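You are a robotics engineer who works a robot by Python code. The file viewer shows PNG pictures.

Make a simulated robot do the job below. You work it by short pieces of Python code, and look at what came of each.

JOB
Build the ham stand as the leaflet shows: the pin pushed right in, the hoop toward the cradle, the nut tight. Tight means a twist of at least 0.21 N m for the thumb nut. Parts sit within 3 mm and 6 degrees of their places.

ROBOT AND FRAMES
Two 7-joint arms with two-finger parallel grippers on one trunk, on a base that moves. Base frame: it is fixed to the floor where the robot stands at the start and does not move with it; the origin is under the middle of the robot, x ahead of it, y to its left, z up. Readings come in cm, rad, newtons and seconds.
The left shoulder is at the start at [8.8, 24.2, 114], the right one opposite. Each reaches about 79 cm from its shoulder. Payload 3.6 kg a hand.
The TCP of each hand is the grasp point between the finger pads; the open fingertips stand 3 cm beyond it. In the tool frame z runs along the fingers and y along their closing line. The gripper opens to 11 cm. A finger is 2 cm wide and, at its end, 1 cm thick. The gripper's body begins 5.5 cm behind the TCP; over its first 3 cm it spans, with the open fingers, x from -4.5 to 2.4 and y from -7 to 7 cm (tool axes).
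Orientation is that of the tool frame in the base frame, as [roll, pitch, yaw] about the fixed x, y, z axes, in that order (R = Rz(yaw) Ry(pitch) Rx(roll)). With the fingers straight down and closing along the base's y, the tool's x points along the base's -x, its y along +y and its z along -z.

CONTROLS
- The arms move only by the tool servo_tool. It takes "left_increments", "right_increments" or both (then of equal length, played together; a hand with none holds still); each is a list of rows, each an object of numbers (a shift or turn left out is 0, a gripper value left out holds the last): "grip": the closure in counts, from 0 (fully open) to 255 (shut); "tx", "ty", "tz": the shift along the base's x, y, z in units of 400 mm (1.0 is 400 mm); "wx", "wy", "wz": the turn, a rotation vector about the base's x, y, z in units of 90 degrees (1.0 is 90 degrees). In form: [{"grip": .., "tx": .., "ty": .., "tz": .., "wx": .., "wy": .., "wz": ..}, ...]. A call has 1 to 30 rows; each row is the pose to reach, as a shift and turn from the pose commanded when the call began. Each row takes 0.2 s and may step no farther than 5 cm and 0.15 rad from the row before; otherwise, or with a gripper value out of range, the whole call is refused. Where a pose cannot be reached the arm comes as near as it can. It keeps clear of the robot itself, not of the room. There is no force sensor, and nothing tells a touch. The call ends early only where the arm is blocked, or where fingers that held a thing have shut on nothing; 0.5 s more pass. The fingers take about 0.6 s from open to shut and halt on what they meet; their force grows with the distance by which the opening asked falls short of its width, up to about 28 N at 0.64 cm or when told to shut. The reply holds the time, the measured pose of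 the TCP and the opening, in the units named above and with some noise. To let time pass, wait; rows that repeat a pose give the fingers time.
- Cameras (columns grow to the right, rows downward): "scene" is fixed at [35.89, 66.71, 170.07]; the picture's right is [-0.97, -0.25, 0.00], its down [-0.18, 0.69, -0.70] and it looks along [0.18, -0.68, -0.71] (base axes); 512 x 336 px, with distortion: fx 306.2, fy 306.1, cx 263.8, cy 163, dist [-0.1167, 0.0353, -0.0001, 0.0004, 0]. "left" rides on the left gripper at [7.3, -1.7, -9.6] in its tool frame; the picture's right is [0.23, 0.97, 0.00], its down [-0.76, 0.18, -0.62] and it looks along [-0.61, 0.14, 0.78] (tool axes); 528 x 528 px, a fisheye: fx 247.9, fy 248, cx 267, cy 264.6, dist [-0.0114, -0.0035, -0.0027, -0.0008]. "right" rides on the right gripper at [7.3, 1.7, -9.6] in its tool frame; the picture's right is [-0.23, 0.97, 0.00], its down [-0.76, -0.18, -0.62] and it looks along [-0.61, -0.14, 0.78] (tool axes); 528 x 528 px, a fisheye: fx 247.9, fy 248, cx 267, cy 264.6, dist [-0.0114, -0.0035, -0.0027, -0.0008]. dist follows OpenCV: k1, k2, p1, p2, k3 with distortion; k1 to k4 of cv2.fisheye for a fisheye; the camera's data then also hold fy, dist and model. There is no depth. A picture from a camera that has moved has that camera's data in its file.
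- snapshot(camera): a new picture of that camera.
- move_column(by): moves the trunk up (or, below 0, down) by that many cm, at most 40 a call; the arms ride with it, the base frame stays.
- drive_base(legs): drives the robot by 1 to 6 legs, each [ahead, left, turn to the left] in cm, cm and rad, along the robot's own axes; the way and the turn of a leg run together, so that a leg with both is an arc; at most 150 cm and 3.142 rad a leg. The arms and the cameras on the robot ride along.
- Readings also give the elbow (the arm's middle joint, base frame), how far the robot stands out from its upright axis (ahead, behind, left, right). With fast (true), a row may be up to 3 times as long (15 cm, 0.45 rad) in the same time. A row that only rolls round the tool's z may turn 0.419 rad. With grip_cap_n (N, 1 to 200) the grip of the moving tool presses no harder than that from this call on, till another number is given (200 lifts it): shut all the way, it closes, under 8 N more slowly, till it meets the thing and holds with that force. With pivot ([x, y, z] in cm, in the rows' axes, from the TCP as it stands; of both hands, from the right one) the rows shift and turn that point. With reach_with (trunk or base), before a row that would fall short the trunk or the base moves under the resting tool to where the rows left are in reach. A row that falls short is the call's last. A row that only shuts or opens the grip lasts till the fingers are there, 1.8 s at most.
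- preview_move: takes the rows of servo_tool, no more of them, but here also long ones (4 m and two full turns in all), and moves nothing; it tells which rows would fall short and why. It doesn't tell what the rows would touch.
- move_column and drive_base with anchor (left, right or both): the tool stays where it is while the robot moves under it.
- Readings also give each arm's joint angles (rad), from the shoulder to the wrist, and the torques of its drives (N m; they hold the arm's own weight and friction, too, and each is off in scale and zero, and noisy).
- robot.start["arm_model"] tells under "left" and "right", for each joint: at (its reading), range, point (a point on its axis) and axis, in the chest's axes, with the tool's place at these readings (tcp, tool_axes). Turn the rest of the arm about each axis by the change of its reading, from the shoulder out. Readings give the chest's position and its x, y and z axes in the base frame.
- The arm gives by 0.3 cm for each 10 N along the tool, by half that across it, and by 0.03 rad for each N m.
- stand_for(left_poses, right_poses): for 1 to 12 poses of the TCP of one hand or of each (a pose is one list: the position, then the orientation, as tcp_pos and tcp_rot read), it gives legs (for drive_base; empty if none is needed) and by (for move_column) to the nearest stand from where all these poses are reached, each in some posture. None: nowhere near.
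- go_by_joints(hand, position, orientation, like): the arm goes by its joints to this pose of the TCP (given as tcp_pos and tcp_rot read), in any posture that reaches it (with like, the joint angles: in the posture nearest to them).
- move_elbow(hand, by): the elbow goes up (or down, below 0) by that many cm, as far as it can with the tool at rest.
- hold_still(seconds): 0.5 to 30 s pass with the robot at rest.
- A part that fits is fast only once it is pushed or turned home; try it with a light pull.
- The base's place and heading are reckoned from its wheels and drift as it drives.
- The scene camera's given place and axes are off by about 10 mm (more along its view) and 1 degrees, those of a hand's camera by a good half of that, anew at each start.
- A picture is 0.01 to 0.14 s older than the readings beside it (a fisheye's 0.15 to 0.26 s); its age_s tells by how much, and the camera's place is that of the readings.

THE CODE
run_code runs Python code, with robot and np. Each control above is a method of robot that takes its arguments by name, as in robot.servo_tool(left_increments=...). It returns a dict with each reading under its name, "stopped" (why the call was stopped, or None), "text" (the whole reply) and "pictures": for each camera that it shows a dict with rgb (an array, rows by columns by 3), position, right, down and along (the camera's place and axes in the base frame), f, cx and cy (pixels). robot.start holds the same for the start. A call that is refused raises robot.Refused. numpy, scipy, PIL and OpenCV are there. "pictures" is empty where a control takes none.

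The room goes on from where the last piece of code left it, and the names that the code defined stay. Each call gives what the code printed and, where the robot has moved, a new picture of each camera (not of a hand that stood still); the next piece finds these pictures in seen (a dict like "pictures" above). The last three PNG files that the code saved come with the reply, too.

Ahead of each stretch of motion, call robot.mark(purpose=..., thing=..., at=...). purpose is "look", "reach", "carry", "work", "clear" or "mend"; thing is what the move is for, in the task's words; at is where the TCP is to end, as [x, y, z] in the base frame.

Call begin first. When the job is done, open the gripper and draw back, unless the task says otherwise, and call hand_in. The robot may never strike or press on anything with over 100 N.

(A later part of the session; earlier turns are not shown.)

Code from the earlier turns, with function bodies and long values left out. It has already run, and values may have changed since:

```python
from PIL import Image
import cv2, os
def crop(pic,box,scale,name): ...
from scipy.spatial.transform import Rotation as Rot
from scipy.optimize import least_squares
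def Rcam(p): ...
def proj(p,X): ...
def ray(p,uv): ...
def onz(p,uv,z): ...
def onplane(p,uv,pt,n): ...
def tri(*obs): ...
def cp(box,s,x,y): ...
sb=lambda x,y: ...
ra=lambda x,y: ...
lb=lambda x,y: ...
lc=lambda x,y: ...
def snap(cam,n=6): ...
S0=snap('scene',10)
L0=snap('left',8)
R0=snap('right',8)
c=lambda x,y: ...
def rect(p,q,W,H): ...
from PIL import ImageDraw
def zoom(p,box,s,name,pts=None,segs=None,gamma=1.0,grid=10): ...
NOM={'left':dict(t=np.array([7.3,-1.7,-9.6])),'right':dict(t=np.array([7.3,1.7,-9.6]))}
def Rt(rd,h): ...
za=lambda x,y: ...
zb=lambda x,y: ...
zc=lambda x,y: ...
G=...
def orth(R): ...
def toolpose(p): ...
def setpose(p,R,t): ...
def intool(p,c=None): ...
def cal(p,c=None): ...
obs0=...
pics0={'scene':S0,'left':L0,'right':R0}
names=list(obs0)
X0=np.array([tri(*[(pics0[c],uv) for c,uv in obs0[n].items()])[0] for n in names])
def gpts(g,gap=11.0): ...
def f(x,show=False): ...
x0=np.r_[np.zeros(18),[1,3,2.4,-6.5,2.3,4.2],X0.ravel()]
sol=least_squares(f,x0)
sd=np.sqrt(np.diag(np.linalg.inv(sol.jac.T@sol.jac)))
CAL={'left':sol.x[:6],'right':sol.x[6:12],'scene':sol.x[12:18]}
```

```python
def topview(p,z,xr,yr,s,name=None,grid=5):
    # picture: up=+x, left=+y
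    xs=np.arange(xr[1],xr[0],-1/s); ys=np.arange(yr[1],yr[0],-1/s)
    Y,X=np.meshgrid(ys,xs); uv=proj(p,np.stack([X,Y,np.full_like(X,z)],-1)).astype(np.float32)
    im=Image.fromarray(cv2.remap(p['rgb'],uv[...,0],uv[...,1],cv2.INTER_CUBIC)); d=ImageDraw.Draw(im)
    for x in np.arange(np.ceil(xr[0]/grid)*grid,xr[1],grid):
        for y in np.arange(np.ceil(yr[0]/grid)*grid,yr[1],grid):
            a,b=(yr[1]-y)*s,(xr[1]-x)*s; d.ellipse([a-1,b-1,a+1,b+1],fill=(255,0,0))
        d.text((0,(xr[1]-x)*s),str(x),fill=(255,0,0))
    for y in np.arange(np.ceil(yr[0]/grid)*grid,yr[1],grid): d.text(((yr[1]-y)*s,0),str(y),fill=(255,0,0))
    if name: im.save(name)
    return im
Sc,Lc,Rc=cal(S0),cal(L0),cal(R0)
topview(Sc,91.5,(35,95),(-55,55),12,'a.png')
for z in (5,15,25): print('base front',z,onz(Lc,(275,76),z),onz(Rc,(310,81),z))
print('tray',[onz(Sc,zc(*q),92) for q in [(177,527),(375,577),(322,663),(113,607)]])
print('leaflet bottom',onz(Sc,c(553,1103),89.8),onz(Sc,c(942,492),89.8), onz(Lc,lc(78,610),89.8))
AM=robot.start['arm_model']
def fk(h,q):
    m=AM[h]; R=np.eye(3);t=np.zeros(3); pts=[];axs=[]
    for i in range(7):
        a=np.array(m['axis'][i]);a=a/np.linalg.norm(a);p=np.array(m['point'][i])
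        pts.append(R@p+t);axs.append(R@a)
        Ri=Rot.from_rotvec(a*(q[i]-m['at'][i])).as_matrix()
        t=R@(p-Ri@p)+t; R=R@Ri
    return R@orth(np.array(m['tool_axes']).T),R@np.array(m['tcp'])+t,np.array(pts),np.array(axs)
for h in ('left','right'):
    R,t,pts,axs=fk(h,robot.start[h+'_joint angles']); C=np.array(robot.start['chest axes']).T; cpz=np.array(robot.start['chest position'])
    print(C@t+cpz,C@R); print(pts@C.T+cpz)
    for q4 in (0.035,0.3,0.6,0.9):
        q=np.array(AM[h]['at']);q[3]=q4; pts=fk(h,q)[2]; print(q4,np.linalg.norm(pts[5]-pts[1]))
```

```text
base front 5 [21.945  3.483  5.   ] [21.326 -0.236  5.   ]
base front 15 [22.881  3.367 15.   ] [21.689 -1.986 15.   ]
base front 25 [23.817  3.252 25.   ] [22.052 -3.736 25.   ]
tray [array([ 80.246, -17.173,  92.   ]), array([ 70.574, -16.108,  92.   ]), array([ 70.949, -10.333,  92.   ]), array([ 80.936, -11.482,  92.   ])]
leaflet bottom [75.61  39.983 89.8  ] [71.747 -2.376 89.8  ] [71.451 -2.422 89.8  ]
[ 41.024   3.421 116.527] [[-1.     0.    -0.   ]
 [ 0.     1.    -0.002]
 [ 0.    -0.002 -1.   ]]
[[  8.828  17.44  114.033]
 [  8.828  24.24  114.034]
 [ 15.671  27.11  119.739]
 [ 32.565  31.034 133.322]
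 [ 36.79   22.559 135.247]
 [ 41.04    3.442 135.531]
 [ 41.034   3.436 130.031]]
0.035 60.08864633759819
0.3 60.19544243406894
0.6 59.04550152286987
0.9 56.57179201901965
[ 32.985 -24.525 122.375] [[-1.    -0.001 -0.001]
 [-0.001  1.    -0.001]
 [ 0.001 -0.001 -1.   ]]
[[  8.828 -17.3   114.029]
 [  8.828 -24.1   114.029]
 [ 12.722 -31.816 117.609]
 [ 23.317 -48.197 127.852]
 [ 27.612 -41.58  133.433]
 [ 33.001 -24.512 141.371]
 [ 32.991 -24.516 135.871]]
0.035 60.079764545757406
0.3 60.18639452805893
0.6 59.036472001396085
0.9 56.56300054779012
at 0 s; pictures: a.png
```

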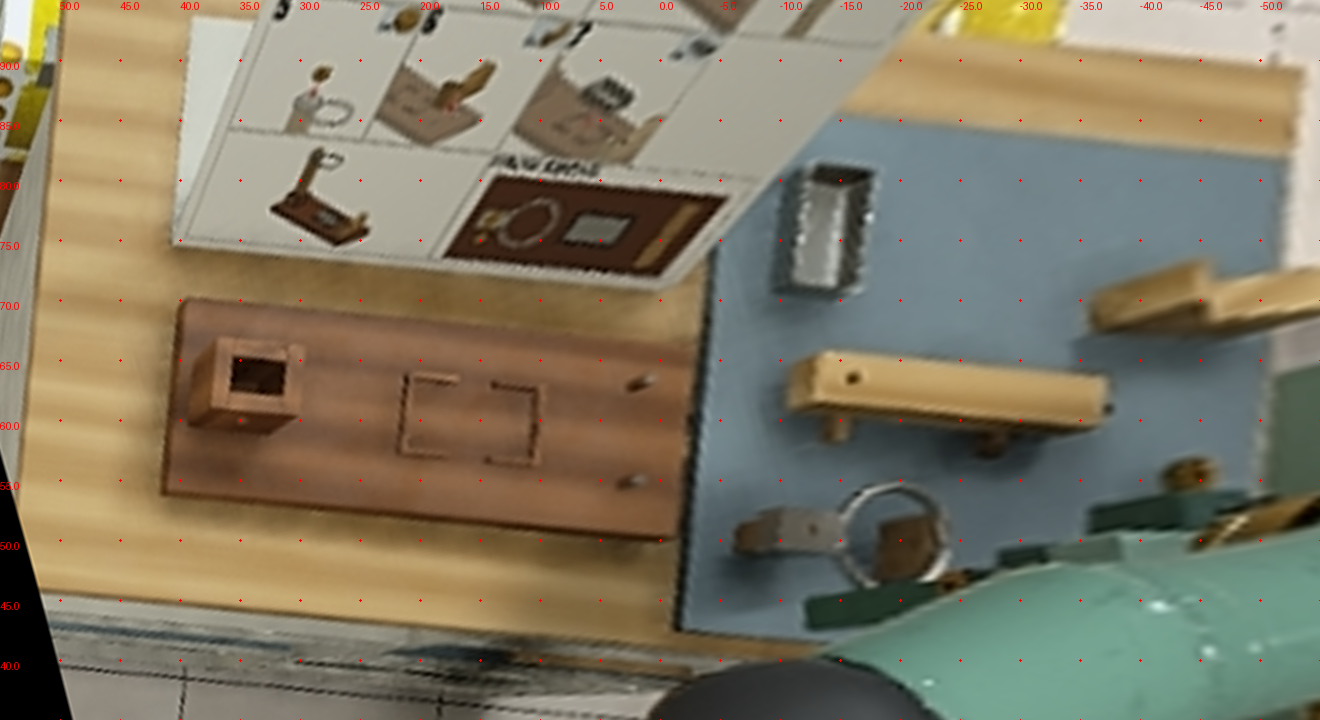

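```python
psi=np.radians(-5.1); U=np.array([np.cos(psi),np.sin(psi),0]); V=np.array([-np.sin(psi),np.cos(psi),0]); Z=np.array([0,0,1.])
def ax(z,x):
    z=np.array(z,float);z/=np.linalg.norm(z);x=np.array(x,float);x=x-z*(x@z);x/=np.linalg.norm(x);return np.array([x,np.cross(z,x),z]).T
def row(R0,t0,R,t,g=None):
    w=Rot.from_matrix(R@R0.T).as_rotvec()/(np.pi/2); d=(np.array(t)-t0)/40
    r=dict(tx=d[0],ty=d[1],tz=d[2],wx=w[0],wy=w[1],wz=w[2]); r={k:float(v) for k,v in r.items()}
    if g is not None: r['grip']=float(g)
    return r
def Rz(a): return Rot.from_rotvec([0,0,a]).as_matrix()
sock=np.array([61.6,35.8,91.6]); pb=np.array([62.75,-10.3,93.0])
def seq(gam=0,sx=-1,d=14):
    g=np.radians(gam)
    R1=ax(-Z*np.cos(g)+V*np.sin(g),sx*V); R2=ax(U*np.cos(g)-Z*np.sin(g),-sx*Z)
    p1=pb-d*V+Z*1.3; p2=sock+Z*d-U*1.3
    return [(R1,p1+10*Z),(R1,p1),(R1,p1+12*Z),(R2,p2+8*Z),(R2,p2),(R2,p2-6*U)]
def prev(h,poses,st,cur=None):
    R0,t0=Rt(robot.start,h) if cur is None else cur
    B=Rz(st[2]); b=np.array([st[0],st[1],0])
    rows=[row(R0,t0,B.T@R,B.T@(t-b)) for R,t in poses]
    kw={h+'_increments':rows}
    if h=='right' and cur is None: kw['left_increments']=[dict(ty=0.9,tx=-0.1)]*len(rows)
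    return robot.preview_move(**kw)['text']
for st in [(12,20,.4),(12,24,.2),(12,27,0)]:
    for gam in (0,25):
        for sx in (-1,1):
            print(st,gam,sx,prev('right',seq(gam,sx),st))
```

```text
(12, 20, 0.4) 0 -1 left hand would fall short: row 1, 2, 3, 4, 5, 6 (row 1: joint 5 at its end (1 is at the shoulder); short by 30.2 cm and 0.0 rad; another posture of the arm reaches the last pose; with reach_with the robot looks for a place from which the rows are in reach)
right hand would fall short: row 1, 2, 3, 4, 5, 6 (row 1: joint 1, 7 at its end (1 is at the shoulder); short by 37.7 cm and 1.012 rad; another posture of the arm reaches the last pose; with reach_with the robot looks for a place from which the rows are in reach)
(12, 20, 0.4) 0 1 left hand would fall short: row 1, 2, 3, 4, 5, 6 (row 1: joint 5 at its end (1 is at the shoulder); short by 29.3 cm and 0.0 rad; another posture of the arm reaches the last pose; with reach_with the robot looks for a place from which the rows are in reach)
right hand would fall short: row 1, 2, 3, 4, 6 (row 1: joint 1, 6 at its end (1 is at the shoulder); short by 23.8 cm and 1.204 rad; another posture of the arm reaches the last pose; with reach_with the robot looks for a place from which the rows are in reach)
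(12, 20, 0.4) 25 -1 left hand would fall short: row 1, 2, 3, 4, 5, 6 (row 1: joint 5 at its end (1 is at the shoulder); short by 30.2 cm and 0.0 rad; another posture of the arm reaches the last pose; with reach_with the robot looks for a place from which the rows are in reach)
right hand would fall short: row 1, 2, 3, 4, 5, 6 (row 1: joint 1, 7 at its end (1 is at the shoulder); short by 37.3 cm and 1.082 rad; another posture of the arm reaches the last pose; with reach_with the robot looks for a place from which the rows are in reach)
(12, 20, 0.4) 25 1 left hand would fall short: row 1, 2, 3, 4, 5, 6 (row 1: joint 5 at its end (1 is at the shoulder); short by 29.3 cm and 0.0 rad; another posture of the arm reaches the last pose; with reach_with the robot looks for a place from which the rows are in reach)
(12, 24, 0.2) 0 -1 left hand would fall short: row 1, 2, 3, 4, 5, 6 (row 1: joint 5 at its end (1 is at the shoulder); short by 30.2 cm and 0.0 rad; another posture of the arm reaches the last pose; with reach_with the robot looks for a place from which the rows are in reach)
right hand would fall short: row 1, 2, 3, 4, 5, 6 (row 1: joint 1, 7 at its end (1 is at the shoulder); short by 35.6 cm and 1.204 rad; another posture of the arm reaches the last pose; with reach_with the robot looks for a place from which the rows are in reach)
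(12, 24, 0.2) 0 1 left hand would fall short: row 1, 2, 3, 4, 5, 6 (row 1: joint 5 at its end (1 is at the shoulder); short by 28.8 cm and 0.0 rad; another posture of the arm reaches the last pose; with reach_with the robot looks for a place from which the rows are in reach)
right hand would fall short: row 5, 6 (row 5: joint 2, 5 at its end (1 is at the shoulder); short by 2.2 cm and 0.0 rad; another posture of the arm reaches the last pose; with reach_with the robot looks for a place from which the rows are in reach)
(12, 24, 0.2) 25 -1 left hand would fall short: row 1, 2, 3, 4, 5, 6 (row 1: joint 5 at its end (1 is at the shoulder); short by 30.2 cm and 0.0 rad; another posture of the arm reaches the last pose; with reach_with the robot looks for a place from which the rows are in reach)
right hand would fall short: row 1, 2, 3, 4, 5, 6 (row 1: joint 1, 7 at its end (1 is at the shoulder); short by 35.2 cm and 1.257 rad; another posture of the arm reaches the last pose; with reach_with the robot looks for a place from which the rows are in reach)
(12, 24, 0.2) 25 1 left hand would fall short: row 1, 2, 3, 4, 5, 6 (row 1: joint 5 at its end (1 is at the shoulder); short by 28.8 cm and 0.0 rad; another posture of the arm reaches the last pose; with reach_with the robot looks for a place from which the rows are in reach)
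(12, 27, 0) 0 -1 left hand would fall short: row 1, 2, 3, 4, 5, 6 (row 1: joint 5 at its end (1 is at the shoulder); short by 31.3 cm and 0.0 rad; another posture of the arm reaches the last pose; with reach_with the robot looks for a place from which the rows are in reach)
right hand would fall short: row 1, 2, 3, 4, 5, 6 (row 1: joint 7 at its end (1 is at the shoulder); short by 34.5 cm and 1.414 rad; another posture of the arm reaches the last pose; with reach_with the robot looks for a place from which the rows are in reach)
(12, 27, 0) 0 1 left hand would fall short: row 1, 2, 3, 4, 5, 6 (row 1: joint 5 at its end (1 is at the shoulder); short by 31.1 cm and 0.0 rad; another posture of the arm reaches the last pose; with reach_with the robot looks for a place from which the rows are in reach)
right hand would fall short: row 5, 6 (row 5: joint 2, 5 at its end (1 is at the shoulder); short by 6.9 cm and 0.0 rad; another posture of the arm reaches the last pose; with reach_with the robot looks for a place from which the rows are in reach)
(12, 27, 0) 25 -1 left hand would fall short: row 1, 2, 3, 4, 5, 6 (row 1: joint 5 at its end (1 is at the shoulder); short by 31.4 cm and 0.0 rad; another posture of the arm reaches the last pose; with reach_with the robot looks for a place from which the rows are in reach)
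right hand would fall short: row 1, 2, 3, 4, 5, 6 (row 1: joint 1, 7 at its end (1 is at the shoulder); short by 34.0 cm and 1.449 rad; the last pose is in reach with the trunk moved by -5.0 cm; with reach_with the robot looks for a place from which the rows are in reach)
(12, 27, 0) 25 1 left hand would fall short: row 1, 2, 3, 4, 5, 6 (row 1: joint 5 at its end (1 is at the shoulder); short by 31.1 cm and 0.0 rad; another posture of the arm reaches the last pose; with reach_with the robot looks for a place from which the rows are in reach)
at 0 s; pictures: scene
```

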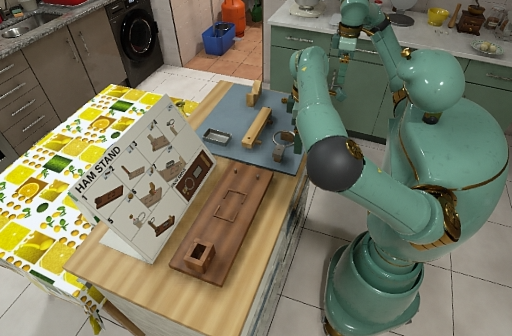

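```python
def rotv(a,t):
    a=np.asarray(a,float);K=np.array([[0,-a[2],a[1]],[a[2],0,-a[0]],[-a[1],a[0],0]]);t=np.asarray(t,float)[...,None,None]
    return np.eye(3)+np.sin(t)*K+(1-np.cos(t))*(K@K)
KZ={h:fk(h,np.zeros(7)) for h in AM}
for h in KZ: print(h,KZ[h][2],KZ[h][3],KZ[h][0])
def ang(a,p,q):
    p=p-(p@a)[...,None]*a;q=q-(q@a)[...,None]*a
    return np.arctan2(np.cross(p,q)@a,(p*q).sum(-1))
wrap=lambda x:(x+np.pi)%(2*np.pi)-np.pi
def dec(R,a,b,c,sg):
    # R = rot(a,1) rot(b,2) rot(c,3)
    k=(R@c)@a-(a@b)*(b@c); A=a@c-(a@b)*(b@c); B=a@np.cross(b,c); m=np.hypot(A,B)
    with np.errstate(invalid='ignore'): t2=wrap(np.arctan2(B,A)+sg*np.arccos(k/m))
    R2=rotv(b,t2); t1=ang(a,R2@c,R@c); R1=rotv(a,t1)
    R3=np.swapaxes(R1@R2,-1,-2)@R; n=np.cross(c,b)
    return t1,t2,ang(c,np.broadcast_to(n,R3.shape[:-1]),R3@n)
PH=np.radians(np.arange(-180,180,3.))
def ik(h,R,t,ss,ws,PH=PH):
    R0,t0,pts,axs=KZ[h]; Sh=pts[1]; W=t+R@R0.T@(pts[5]-t0); D=np.linalg.norm(W-Sh)
    q4s=np.linspace(0.21,2.7,300); Ws=rotv(axs[3],q4s)@(pts[5]-pts[3])+pts[3]; ds=np.linalg.norm(Ws-Sh,axis=1)
    if D>ds[0] or D<ds[-1]: return np.full((len(PH),7),np.nan),np.full((len(PH),3),np.nan)
    q4=np.interp(-D,-ds,q4s); R4=rotv(axs[3],q4); w0=R4@(pts[5]-pts[3])+pts[3]-Sh; e0=pts[3]-Sh
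    F0=ax(w0,e0); n=(W-Sh)/D; F1=ax(n,[0,0,-1]); sgn=1 if h=='left' else -1
    R123=rotv(n,sgn*PH)@F1@F0.T     # swivel 0: elbow down, +90: outward
    a=dec(R123,axs[0],axs[1],axs[2],ss)
    Rw=np.swapaxes(R123@R4,-1,-2)@R@R0.T
    b=dec(Rw,axs[4],axs[5],axs[6],ws)
    return np.stack(list(a)+[np.full(len(PH),q4)]+list(b),-1),R123@e0+Sh
def margin(h,q):
    r=np.array(AM[h]['range']).copy(); r[3,0]=0.3
    return np.nan_to_num(np.minimum(q-r[:,0],r[:,1]-q).min(-1),nan=-9)
C0=orth(np.array(robot.start['chest axes']).T); c0=np.array(robot.start['chest position'])
for h in AM:
    R,t=Rt(robot.start,h)
    for ss in (1,-1):
        for ws in (1,-1):
            q,e=ik(h,C0.T@R,C0.T@(t-c0),ss,ws); m=margin(h,q); i=np.argmax(m); j=np.nanargmin(np.abs(q-robot.start[h+'_joint angles']).sum(1))
            print(h,ss,ws,'best',round(np.degrees(PH[i])),m[i].round(2),q[i],'nearest',round(np.degrees(PH[j])),q[j])
```

```text
left [[  1.94   17.38    0.02 ]
 [  1.94   24.18    0.019]
 [  1.948  24.185  -9.341]
 [  4.882  24.182 -31.175]
 [  1.978  24.183 -40.391]
 [  2.     24.187 -59.977]
 [  2.002  24.183 -65.476]] [[ 0.    -1.     0.   ]
 [ 1.     0.     0.001]
 [-0.001  0.     1.   ]
 [-0.    -1.     0.   ]
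 [-0.001 -0.     1.   ]
 [-0.    -0.866  0.5  ]
 [-0.001  0.     1.   ]] [[-1.    -0.     0.001]
 [-0.     1.    -0.   ]
 [-0.001 -0.    -1.   ]]
right [[  1.94  -17.36    0.02 ]
 [  1.94  -24.16    0.021]
 [  1.943 -24.16   -9.334]
 [  4.87  -24.163 -31.172]
 [  1.957 -24.167 -40.386]
 [  1.965 -24.168 -59.966]
 [  1.972 -24.169 -65.465]] [[ 0.    -1.     0.   ]
 [-1.    -0.    -0.001]
 [ 0.    -0.    -1.   ]
 [ 0.    -1.     0.   ]
 [ 0.    -0.    -1.   ]
 [ 0.    -0.866 -0.5  ]
 [ 0.    -0.    -1.   ]] [[-1. -0.  0.]
 [-0.  1. -0.]
 [-0. -0. -1.]]
left 1 1 best 114 -0.26 [-0.808  2.824  1.586  1.704 -1.705  2.074 -2.42 ] nearest -90 [ 0.009 -2.01  -0.506  1.704  0.289  2.242  2.   ]
left 1 -1 best 114 -0.26 [-0.808  2.824  1.586  1.704  2.841 -2.074  2.126] nearest 123 [-0.689  2.831  1.441  1.704  2.857 -1.927  1.977]
left -1 1 best 117 0.59 [ 2.374  0.317 -1.604  1.704 -1.647  2.023 -2.414] nearest 126 [ 2.493  0.305 -1.749  1.704 -1.478  1.883 -2.416]
left -1 -1 best 114 0.02 [ 2.334  0.317 -1.556  1.704  2.841 -2.074  2.126] nearest 123 [ 2.453  0.311 -1.701  1.704  2.857 -1.927  1.977]
right 1 1 best 99 0.11 [-0.28   2.187  1.26   2.044 -1.595  2.316 -2.891] nearest 123 [ 0.155  2.384  0.687  2.044 -1.226  1.957 -2.972]
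right 1 -1 best 81 0.09 [-0.732  2.177  1.811  2.044 -2.773 -2.743  2.499] nearest -123 [ 0.109 -2.378 -0.753  2.044 -1.904 -1.968 -0.211]
right -1 1 best 96 0.11 [ 2.789  0.966 -1.793  2.044 -1.649  2.372 -2.895] nearest 84 [ 2.484  0.973 -1.421  2.044 -1.914  2.649 -2.971]
right -1 -1 best 81 0.09 [ 2.41   0.964 -1.33   2.044 -2.773 -2.743  2.499] nearest 87 [ 2.56   0.977 -1.514  2.044 -2.9   -2.569  2.28 ]
at 0 s; pictures: none, as the robot has not moved
```

```python
PH2=np.radians(np.arange(-20,181,10.))
def chest(st,dz=0):
    B=Rz(st[2]); return B@C0,B@c0+np.array([st[0],st[1],dz])
def ms(h,R,t,ch,ss,ws):
    C,c=ch; q,e=ik(h,C.T@R,C.T@(np.array(t)-c),ss,ws,PH2); m=margin(h,q)
    return ''.join('.' if x<0 else str(min(9,int(x*10))) for x in m)
def tab(h,name,R,t,ch):
    C,c=ch; q,e=ik(h,C.T@R,C.T@(np.array(t)-c),-1,1,PH2)
    print('%-16s'%name,' | '.join(ms(h,R,t,ch,-1,ws) for ws in (1,-1)),'q4 %.2f'%q[0,3])
def dirn(az,pitch): # az from U toward V, pitch down
    a,p=np.radians([az,pitch]); return (U*np.cos(a)+V*np.sin(a))*np.cos(p)-Z*np.sin(p)
for st in [(12,24,.2),(12,27,0)]:
    ch=chest(st); print(st)
    for sx in (1,-1):
        for gam in (0,25):
            s=seq(gam,sx); tab('right',f'postpick {sx} {gam}',*s[1],ch); tab('right','  above',*s[3],ch); tab('right','  in',*s[4],ch)
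    for sx in (1,-1): tab('right',f'pin in {sx}',ax(dirn(0,40),sx*Z),sock+[-4,0,3],ch)
    for az in (0,-45,-90,90,135,180):
        for sx in (1,-1): tab('right',f'pin pick {az} {sx}',ax(dirn(az,50),-sx*Z),[46.2,-30,96],ch)
    for nm,p in (('hoop',[50,-9,96]),('nut',[55.4,-44.2,93.5]),('top',[61.6,35.8,118])):
        for az in (0,90,180,270): tab('right',f'{nm} {az}',ax(-Z,dirn(az,0)),p,ch)
```

```text
(12, 24, 0.2)
postpick 1 0     ........143........01 | .......1233.........1 q4 1.67
  above          .......00.......1..0. | .....0120.......10... q4 1.93
  in             ...0100.........0.... | ...011232.......00... q4 1.90
postpick 1 25    ......04683.......010 | ......23333.......011 q4 1.42
  above          ................13210 | ...............011210 q4 1.88
  in             ....00.......0..0210. | ....00...........000. q4 1.91
postpick -1 0    ........143........01 | .......2573.........1 q4 1.67
  above          .....0120.......1..0. | .....0120.......1110. q4 1.93
  in             ...011232.......0.... | ...011232.......00... q4 1.90
postpick -1 25   ......04683.......011 | ......23333.......011 q4 1.42
  above          ................13210 | ..............3333210 q4 1.88
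  in             ....00.......1..0210. | ....00.......1332210. q4 1.91
pin in 1         ...010.....00..1210.. | ...010.....03332210.. q4 1.89
pin in -1        ...000.....00..1210.. | ...010...........00.. q4 1.89
pin pick 0 1     ....133310........... | ..13333310........... q4 2.20
pin pick 0 -1    ....133310........... | ..13322110........... q4 2.20
pin pick -45 1   00000....0..........0 | 0000000000..........0 q4 2.43
pin pick -45 -1  00000....0..........0 | 0000000000..........0 q4 2.43
pin pick -90 1   2........1.........01 | 2..................0. q4 2.30
pin pick -90 -1  2........1.........01 | 2........1.........01 q4 2.30
pin pick 90 1    .......031..........1 | ....................1 q4 1.46
pin pick 90 -1   .......031..........1 | ....................1 q4 1.46
pin pick 135 1   ..................013 | ..................012 q4 1.35
pin pick 135 -1  ..................013 | ..................013 q4 1.35
pin pick 180 1   .................0112 | ..................... q4 1.55
pin pick 180 -1  .................0112 | ..................... q4 1.55
hoop 0           ........11..........0 | ........11..........0 q4 2.41
hoop 90          ........11..........0 | ........10..........0 q4 2.41
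hoop 180         ....................0 | ........11..........0 q4 2.41
hoop 270         ........11..........0 | ........11..........0 q4 2.41
nut 0            ...02..024.......0123 | ...0232211.........02 q4 1.02
nut 90           ...00..023.......0110 | ...0234575.........02 q4 1.02
nut 180          ...02..024.......0123 | ...0234575.........02 q4 1.02
nut 270          ...02..024.......0123 | ...0234675.........02 q4 1.02
top 0            ...........244443321. | ...........000....... q4 1.08
top 90           ...........244443321. | ...........000....... q4 1.08
top 180          ...........234443321. | ...........000....... q4 1.08
top 270          ...........244443321. | ...........000....... q4 1.08
(12, 27, 0)
postpick 1 0     ......0.13572........ | ......0234562........ q4 1.44
  above          ..............010.... | ......01120.......... q4 1.87
  in             ....0111111....10.... | ....0112221....00.... q4 1.83
postpick 1 25    ......03677730....... | .....024433210....... q4 1.17
  above          ............0...12110 | ............012222110 q4 1.80
  in             .....000...020..010.. | .....000...00111110.. q4 1.84
postpick -1 0    ......0.13572........ | ......0357762........ q4 1.44
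  above          ......01120...010.... | ......01120...01100.. q4 1.87
  in             ....0112221....10.... | ....0112221....10.... q4 1.83
postpick -1 25   ......03588730....... | .....024433210....... q4 1.17
  above          ............0...12110 | ............022222110 q4 1.80
  in             .....000...020..010.. | .....000...02222110.. q4 1.83
pin in 1         ....01110121...110... | ....01110122222110... q4 1.82
pin in -1        ........0121...110... | ....01110111111110... q4 1.82
pin pick 0 1     ....023321..........0 | ..23333331..........0 q4 2.11
pin pick 0 -1    ....023331..........0 | ..23332221..........0 q4 2.11
pin pick -45 1   111110..............1 | 1111111111..........1 q4 2.31
pin pick -45 -1  222220..............0 | 2222222222.........01 q4 2.31
pin pick -90 1   30.......0..........0 | 30........0.........0 q4 2.15
pin pick -90 -1  30.......0..........0 | 30.......03.........0 q4 2.15
pin pick 90 1    .......1352......0112 | .................0112 q4 1.30
pin pick 90 -1   .......1232.........0 | .................0112 q4 1.30
pin pick 135 1   ...........10.......0 | ....................0 q4 1.12
pin pick 135 -1  ...........10.......0 | ....................0 q4 1.13
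pin pick 180 1   ............1........ | ..................... q4 1.33
pin pick 180 -1  ............1........ | ..................... q4 1.33
hoop 0           ........0222......... | ........2222......... q4 2.24
hoop 90          ........0222......... | ........20........... q4 2.24
hoop 180         ........0.01......... | ........2222......... q4 2.24
hoop 270         ........0222......... | ........2222......... q4 2.24
nut 0            33320..0233331....... | ..00000000........... q4 0.69
nut 90           100....0223331....... | 33333333333331....... q4 0.69
nut 180          33320..0233331....... | 33333333333331....... q4 0.69
nut 270          33320..0233331....... | 33333333333331....... q4 0.69
top 0            ...........1111111000 | ...........100.....00 q4 0.83
top 90           ...........1111111000 | ...........100......0 q4 0.83
top 180          ............111111000 | ...........100.....00 q4 0.84
top 270          ...........1111111000 | ...........100.....00 q4 0.84
at 0 s; pictures: none, as the robot has not moved
```

```python
import time, itertools
def chest(st,dz=0):
    B=Rz(st[2])
    if dz==0: return B@C0,B@c0+np.array([st[0],st[1],0])
    return B,np.array([st[0],st[1],114.38+dz])
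PH3=np.radians(np.arange(0,151,10.))
def best(h,R,t,ch):
    C,c=ch; out=[]
    for ws in (1,-1):
        q,e=ik(h,C.T@R,C.T@(np.array(t)-c),-1,ws,PH3); out.append(margin(h,q).max())
    return np.array(out)
def score(h,ch):
    res={}
    top={az:best(h,ax(-Z,dirn(az,0)),[61.6,35.8,120],ch) for az in (90,270)}
    res['nut']=np.minimum(np.maximum(top[90],top[270]),np.maximum(*[best(h,ax(-Z,dirn(az,0)),[55.4,-44.2,93.5],ch) for az in (90,270)]))
    if res['nut'].max()<0.05: return None
    res['hoop']=np.max([np.minimum(top[az],best(h,ax(-Z,dirn(az,0)),[50,-9,96],ch)) for az in (90,270)],0)
    res['post']=np.max([np.min([best(h,*seq(gam,sx)[i],ch) for i in (1,3,4)],0) for gam in (0,25) for sx in (1,-1)],0)
    res['pin']=np.max([best(h,ax(dirn(0,40),sx*Z),sock+[-6,0,3],ch) for sx in (1,-1)],0)
    return res
t0=time.time(); out=[]
for h,sg in (('right',1),('left',-1)):
  for dz in (8,14,20):
    for hd in (-.09,0.1,.3,.5):
      for bx in (12,17):
        for sy in (-4,0,4):
            st=(bx,sy+sg*24.2*np.cos(hd),sg*hd)
            r=score(h,chest(st,dz))
            if r: out.append((min(v.max() for v in r.values()),h,np.round(st,1),dz,r))
out.sort(key=lambda x:-x[0])
for o in out[:25]: print(round(o[0],2),o[1:4],{k:v.round(2).tolist() for k,v in o[4].items()})
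print(time.time()-t0)
```

```text
0.35 ('right', array([12. , 23.1,  0.3]), 14) {'nut': [0.35, 0.35], 'hoop': [0.35, 0.35], 'post': [0.45, 0.47], 'pin': [0.47, 0.48]}
0.33 ('right', array([12. , 21.2,  0.5]), 20) {'nut': [0.38, 0.38], 'hoop': [0.23, 0.33], 'post': [0.49, 0.53], 'pin': [0.56, 0.58]}
0.31 ('right', array([12. , 19.1,  0.3]), 14) {'nut': [0.33, 0.33], 'hoop': [0.31, 0.31], 'post': [0.36, 0.37], 'pin': [0.34, 0.34]}
0.31 ('left', array([ 12. , -27.1,  -0.3]), 20) {'nut': [0.31, 0.31], 'hoop': [0.41, 0.42], 'post': [0.72, 0.74], 'pin': [0.75, 0.82]}
0.31 ('right', array([17. , 23.1,  0.3]), 20) {'nut': [0.46, 0.46], 'hoop': [0.31, 0.31], 'post': [0.4, 0.4], 'pin': [0.43, 0.43]}
0.3 ('right', array([12. , 19.1,  0.3]), 20) {'nut': [0.36, 0.36], 'hoop': [0.36, 0.36], 'post': [0.34, 0.34], 'pin': [0.3, 0.3]}
0.3 ('left', array([ 12. , -27.1,  -0.3]), 14) {'nut': [0.38, 0.38], 'hoop': [0.3, 0.3], 'post': [0.73, 0.92], 'pin': [0.67, 0.95]}
0.3 ('left', array([ 12. , -21.2,  -0.5]), 20) {'nut': [-0.02, 0.3], 'hoop': [-0.02, 0.3], 'post': [0.69, 0.78], 'pin': [0.66, 0.72]}
0.29 ('right', array([12. , 17.2,  0.5]), 20) {'nut': [0.47, 0.63], 'hoop': [0.29, 0.29], 'post': [0.43, 0.45], 'pin': [0.44, 0.45]}
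0.29 ('right', array([17. , 24.1,  0.1]), 14) {'nut': [0.3, 0.3], 'hoop': [0.3, 0.3], 'post': [0.29, 0.29], 'pin': [0.31, 0.31]}
0.27 ('right', array([12. , 23.1,  0.3]), 8) {'nut': [0.45, 0.34], 'hoop': [0.27, 0.27], 'post': [0.42, 0.47], 'pin': [0.41, 0.49]}
0.27 ('right', array([17. , 19.1,  0.3]), 20) {'nut': [0.43, 0.43], 'hoop': [0.27, 0.27], 'post': [0.28, 0.28], 'pin': [0.29, 0.29]}
0.26 ('left', array([ 17. , -27.1,  -0.3]), 20) {'nut': [0.19, 0.37], 'hoop': [0.19, 0.26], 'post': [0.64, 0.84], 'pin': [0.72, 0.86]}
0.26 ('left', array([ 12. , -25.2,  -0.5]), 20) {'nut': [0.0, 0.26], 'hoop': [0.0, 0.26], 'post': [0.65, 0.85], 'pin': [0.67, 0.84]}
0.26 ('right', array([17. , 24.1,  0.1]), 8) {'nut': [0.26, 0.25], 'hoop': [0.26, 0.25], 'post': [0.27, 0.28], 'pin': [0.31, 0.31]}
0.25 ('left', array([ 12. , -23.1,  -0.3]), 8) {'nut': [0.25, 0.25], 'hoop': [0.26, 0.26], 'post': [0.75, 0.82], 'pin': [0.58, 0.89]}
0.24 ('right', array([17. , 27.1,  0.3]), 14) {'nut': [0.28, 0.28], 'hoop': [0.2, 0.24], 'post': [0.49, 0.49], 'pin': [0.49, 0.49]}
0.24 ('right', array([17. , 25.2,  0.5]), 20) {'nut': [0.24, 0.24], 'hoop': [0.24, 0.26], 'post': [0.44, 0.56], 'pin': [0.58, 0.58]}
0.23 ('right', array([12. , 19.1,  0.3]), 8) {'nut': [0.26, 0.26], 'hoop': [0.23, 0.23], 'post': [0.33, 0.37], 'pin': [0.36, 0.37]}
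0.21 ('right', array([12. , 21.2,  0.5]), 14) {'nut': [0.49, 0.43], 'hoop': [0.18, 0.21], 'post': [0.38, 0.52], 'pin': [0.51, 0.58]}
0.21 ('left', array([ 17. , -28.1,  -0.1]), 8) {'nut': [0.21, 0.21], 'hoop': [0.22, 0.22], 'post': [0.74, 0.81], 'pin': [0.75, 1.01]}
0.2 ('left', array([ 17. , -23.1,  -0.3]), 20) {'nut': [0.19, 0.2], 'hoop': [0.19, 0.29], 'post': [0.67, 0.72], 'pin': [0.66, 0.77]}
0.2 ('left', array([ 12. , -23.1,  -0.3]), 14) {'nut': [0.2, 0.2], 'hoop': [0.32, 0.34], 'post': [0.73, 0.85], 'pin': [0.64, 0.87]}
0.19 ('right', array([17. , 21.2,  0.5]), 20) {'nut': [0.4, 0.56], 'hoop': [0.19, 0.19], 'post': [0.36, 0.45], 'pin': [0.51, 0.51]}
0.19 ('right', array([12. , 25.2,  0.5]), 8) {'nut': [0.38, 0.23], 'hoop': [0.11, 0.19], 'post': [0.24, 0.5], 'pin': [0.43, 0.55]}
1.1605446338653564
at 0 s; pictures: none, as the robot has not moved
```

```python
robot.mark(purpose='reach',thing='post',at=[61.5,-24.2,94.3])
r=robot.move_column(by=15); print(r['text']); LOG=[r]
S1=snap('scene');L1=snap('left');R1=snap('right')
for p in (L1,R1):
    R,t=toolpose(p); print(t,Rot.from_matrix(R).as_euler('xyz'),p['sd'])
```

```text
t: 2.3
left_tcp_pos: [41.11, 3.34, 131.22]
left_tcp_rot: [3.138, -0.005, 3.141]
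left_finger_gap: 11.02
left_joint angles: [2.339, 0.257, -1.805, 1.543, 2.862, -1.915, 1.82]
left_joint torques: [13.23, 0.17, 6.27, -3.8, 0.25, -0.05, 0.08]
left_elbow: [28.2, 29.48, 148.7]
right_tcp_pos: [33.14, -24.74, 137.17]
right_tcp_rot: [3.14, 0.001, 3.141]
right_finger_gap: 11.04
right_joint angles: [2.498, 0.918, -1.691, 1.918, -1.82, 2.452, -2.998]
right_joint torques: [9.77, -4.68, 5.01, -3.23, -0.06, 0.08, -0.08]
right_elbow: [18.74, -47.06, 145.09]
trunk travel left (down, up): [-40.6, 35.7]
robot x, y, heading: [-0.09, -0.12, -0.001]
stands out: [46.6, 27.0, 36.0, 54.0]
chest position: [2.63, -0.11, 129.16]
chest axes: [[0.9975, 0.0, -0.0703], [0.0, 1.0, 0.0001], [0.0703, -0.0001, 0.9975]]
[ 41.303   3.274 131.308] [ 3.139 -0.004 -3.14 ] [0. 0. 0.]
[ 33.161 -24.752 137.298] [3.138 0.005 3.139] [0. 0. 0.]
at 2 s; pictures: scene, right, left
```

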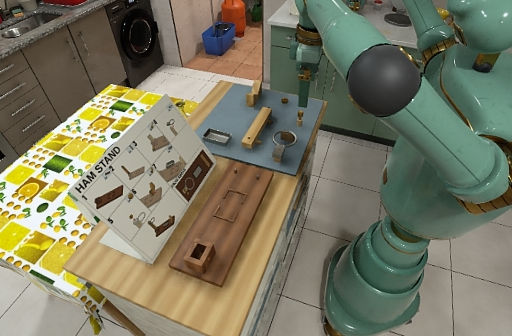

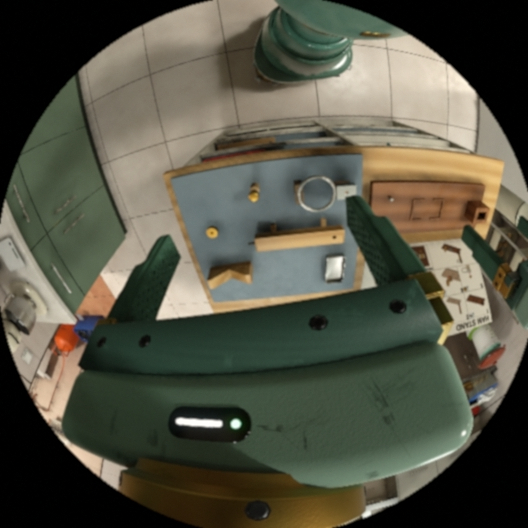

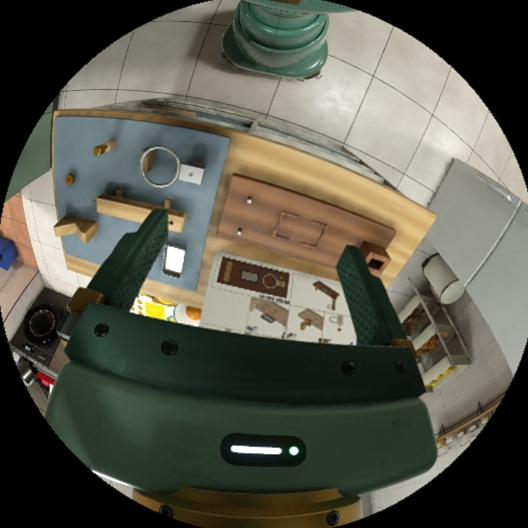

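```python
C1=orth(np.array(r['chest axes']).T); c1=np.array(r['chest position'])+[.09,.12,0]
def chest(st,dz=0):
    B=Rz(st[2]); return B@C1,B@c1+np.array([st[0],st[1],dz])
for st in [(10,22,.3)]:
    ch=chest(st); print(st)
    for sx in (1,-1):
        for gam in (0,25):
            s=seq(gam,sx); tab('right',f'postpick {sx} {gam}',*s[1],ch); tab('right','  lift',*s[2],ch);tab('right','  above',*s[3],ch); tab('right','  in',*s[4],ch)
    for sx in (1,-1): tab('right',f'pin in {sx}',ax(dirn(0,40),sx*Z),sock+[-4,0,3],ch)
    for az in (0,-45,-90,90,135,180):
        for sx in (1,-1): tab('right',f'pin pick {az} {sx}',ax(dirn(az,50),-sx*Z),[46.2,-30,96],ch)
    for nm,p in (('hoop',[50,-9,96]),('nut',[55.4,-44.2,93.5]),('top',[61.6,35.8,118])):
        for az in (0,90,180,270): tab('right',f'{nm} {az}',ax(-Z,dirn(az,0)),p,ch)
    for az in (-60,-90):
        for pt in (20,45,70):
            tab('left',f'view {az} {pt}',ax(dirn(az,pt),Z),sock+[0,10,10],ch)
```

```text
(10, 22, 0.3)
postpick 1 0     ...020..024686....... | 32223455566676....... q4 1.41
  lift           ........0255........0 | .......12345........0 q4 1.55
  above          ..0123333310.012..... | ..012334431..01110... q4 1.65
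  in             .0122334443222210.... | .01223344420.0010.... q4 1.48
postpick 1 25    ...0..035788884...... | ..0235688765421...... q4 1.12
  lift           .......25795.......00 | ......245443.......00 q4 1.30
  above          .....00011221...110.. | ...0123221110000000.. q4 1.72
  in             ..01233444431...00... | ..012334442100....... q4 1.62
postpick -1 0    322220..024686....... | 32223457899996....... q4 1.41
  lift           ........0255........0 | .......25775........0 q4 1.55
  above          ..0123344310.012..... | ..0123344310.01210... q4 1.65
  in             .0122334443222210.... | .0122334443222210.... q4 1.48
postpick -1 25   ..01..035788884...... | ..0235688765421...... q4 1.12
  lift           .......25795.......00 | ......255443.......00 q4 1.30
  above          ...0123221221...110.. | ...0123221224433210.. q4 1.72
  in             ..01233444431...00... | ..0123344444433210... q4 1.62
pin in 1         .01223444310...10.... | .0122344444443220.... q4 1.49
pin in -1        .01223444310...10.... | .0122344443221100.... q4 1.49
pin pick 0 1     1...0123320.........1 | 44444444320.........1 q4 2.03
pin pick 0 -1    1....123320.........0 | 00.......00.........1 q4 2.03
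pin pick -45 1   2221..0.............0 | 233333333210.......02 q4 2.20
pin pick -45 -1  2221100.............0 | 123333333210......022 q4 2.20
pin pick -90 1   ..001233420.....0.... | 344444332100......... q4 2.04
pin pick -90 -1  34444433420.....0.... | 3444443344420...0.... q4 2.04
pin pick 90 1    .......254320......32 | ......1433320......32 q4 1.26
pin pick 90 -1   .......123320........ | ......1433320......32 q4 1.26
pin pick 135 1   .........035654...... | .........12110....... q4 1.08
pin pick 135 -1  .........021000...... | .........12110....... q4 1.08
pin pick 180 1   ...........1462...... | ..........03432...... q4 1.27
pin pick 180 -1  ...........1452...... | ..........03432...... q4 1.27
hoop 0           ......1..0233........ | ......1333333........ q4 2.18
hoop 90          ......1..0233........ | ..................... q4 2.18
hoop 180         ......1..0233........ | ......1333333........ q4 2.18
hoop 270         ......1..0233........ | ......1333333........ q4 2.18
nut 0            4431...0244444440.... | 10.............00.... q4 0.71
nut 90           ...0...0244444440.... | 44444444444444430.... q4 0.71
nut 180          4431...0244444440.... | 44444444444444430.... q4 0.71
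nut 270          4431...0244444440.... | 44444444444444430.... q4 0.71
top 0            .........1355444310.. | ........244543210.... q4 1.11
top 90           .........1355444310.. | ........24443210..... q4 1.11
top 180          .........1355444310.. | ........244543210.... q4 1.11
top 270          .........1355444310.. | ........244543210.... q4 1.11
view -60 20      .1355678888875320.... | 23455665420..0220.... q4 1.15
view -60 45      1...1357899975320.... | 12222333445531..0.... q4 1.26
view -60 70      0120..02467776421.... | 0100....000122320.... q4 1.21
view -90 20      ..................... | ..................... q4 nan
view -90 45      10..0233333333321.... | 223333333320...01.... q4 0.66
view -90 70      0121..02466666421.... | 0123345556654310..... q4 0.95
at 2 s; pictures: none, as the robot has not moved
```

```python
def leg(cur,tgt):
    th=tgt[2]-cur[2]; d=Rz(-cur[2]-th/2)@np.array([tgt[0]-cur[0],tgt[1]-cur[1],0]); k=np.sinc(th/2/np.pi)
    return [float(d[0]/k),float(d[1]/k),float(th)]
r=robot.drive_base(legs=[leg(r['robot x, y, heading'],(11,22,.3))]); print(r['text']); LOG.append(r)
S2=snap('scene');L2=snap('left');R2=snap('right')
for p in (L2,R2):
    R,t=toolpose(p); print(t,Rot.from_matrix(R).as_euler('xyz'),p['sd'])
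```

```text
t: 5.2
left_tcp_pos: [49.21, 36.58, 131.37]
left_tcp_rot: [3.14, -0.004, -2.842]
left_finger_gap: 11.02
left_joint angles: [2.34, 0.257, -1.805, 1.539, 2.864, -1.916, 1.82]
left_joint torques: [12.14, 0.4, 5.85, -3.88, 0.11, -0.02, -0.02]
left_elbow: [29.54, 57.82, 148.32]
right_tcp_pos: [49.83, 7.7, 137.25]
right_tcp_rot: [-3.141, 0.0, -2.842]
right_finger_gap: 11.04
right_joint angles: [2.498, 0.916, -1.691, 1.918, -1.82, 2.452, -2.998]
right_joint torques: [9.11, -4.53, 5.15, -3.13, 0.0, -0.05, 0.01]
right_elbow: [42.6, -18.0, 145.13]
trunk travel left (down, up): [-40.6, 35.7]
robot x, y, heading: [10.75, 21.07, 0.297]
stands out: [46.6, 30.7, 35.9, 54.0]
chest position: [13.32, 22.02, 129.17]
chest axes: [[0.9527, 0.2957, -0.0696], [-0.2964, 0.9551, 0.0003], [0.0666, 0.0203, 0.9976]]
[ 49.329  36.647 131.331] [ 3.141 -0.003 -2.84 ] [0. 0. 0.]
[ 49.815   7.354 137.322] [-3.141  0.003 -2.843] [0. 0. 0.]
at 5 s; pictures: scene, right, left
```

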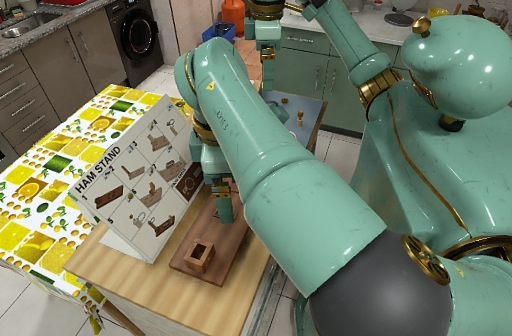

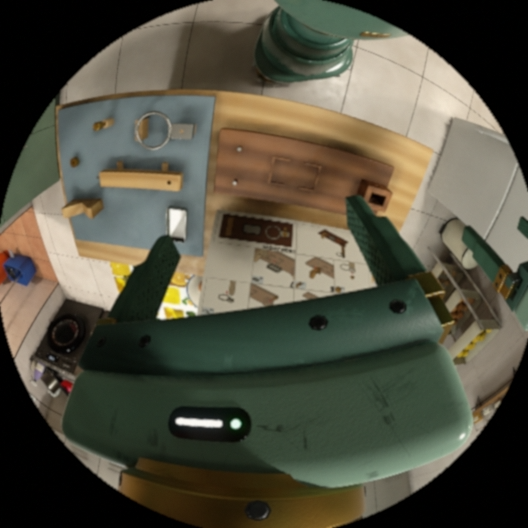

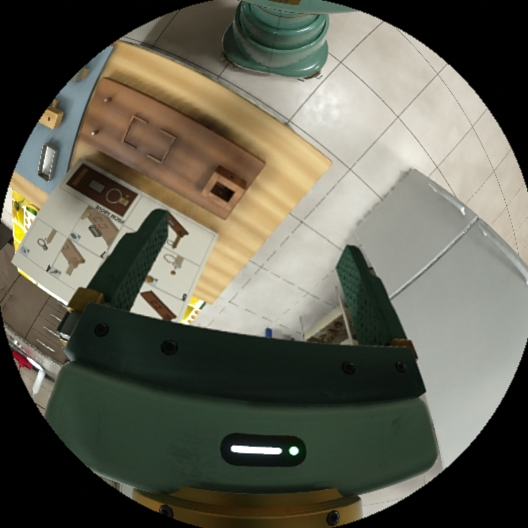

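```python
def look(p,X,half,n=900,up=(0,0,1),name=None,gamma=.8,segs=None,pts=None):
    # virtual pinhole view centred on X, half = half width in cm at X
    X=np.array(X,float); d=X-p['position']; D=np.linalg.norm(d); z=d/D
    x=np.cross(z,up); x/=np.linalg.norm(x); y=np.cross(z,x); f=n/2/(half/D)
    vp=dict(position=p['position'],right=x,down=y,along=z,f=f,fy=f,cx=n/2-.5,cy=n/2-.5,dist=np.zeros(5),model='radial')
    a,b=np.meshgrid((np.arange(n)-vp['cx'])/f,(np.arange(n)-vp['cy'])/f)
    uv=proj(p,p['position']+a[...,None]*x+b[...,None]*y+z).astype(np.float32)
    im=cv2.remap(p['rgb'],uv[...,0],uv[...,1],cv2.INTER_CUBIC); im=Image.fromarray((255*(im/255.)**gamma).astype(np.uint8))
    dr=ImageDraw.Draw(im)
    for sg in (segs if segs is not None else []): dr.line([tuple(u) for u in proj(vp,np.array(sg,float))],fill=(255,0,255))
    for q in (pts if pts is not None else []):
        a,b=proj(vp,q); dr.line([a-5,b,a+5,b],fill=(255,0,0)); dr.line([a,b-5,a,b+5],fill=(255,0,0))
    if name: im.save(name)
    vp['im']=im; vp['src']=lambda a,b:proj(p,p['position']+ray(vp,(a,b)))
    return vp
def side(ims,name):
    ims=[i['im'] if isinstance(i,dict) else i for i in ims]
    o=Image.new('RGB',(sum(i.width for i in ims),max(i.height for i in ims)));x=0
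    for i in ims:o.paste(i,(x,0));x+=i.width
    o.save(name)
side([look(cal(p),sock+[0,0,3],7,500) for p in (L2,R2,S0)],'a.png')
look(cal(L2),[82,22,100],26,1200,name='b.png')
look(cal(R2),[82,18,100],26,1200,name='c.png');
```

```text
at 5 s; pictures: a.png, b.png, c.png
```

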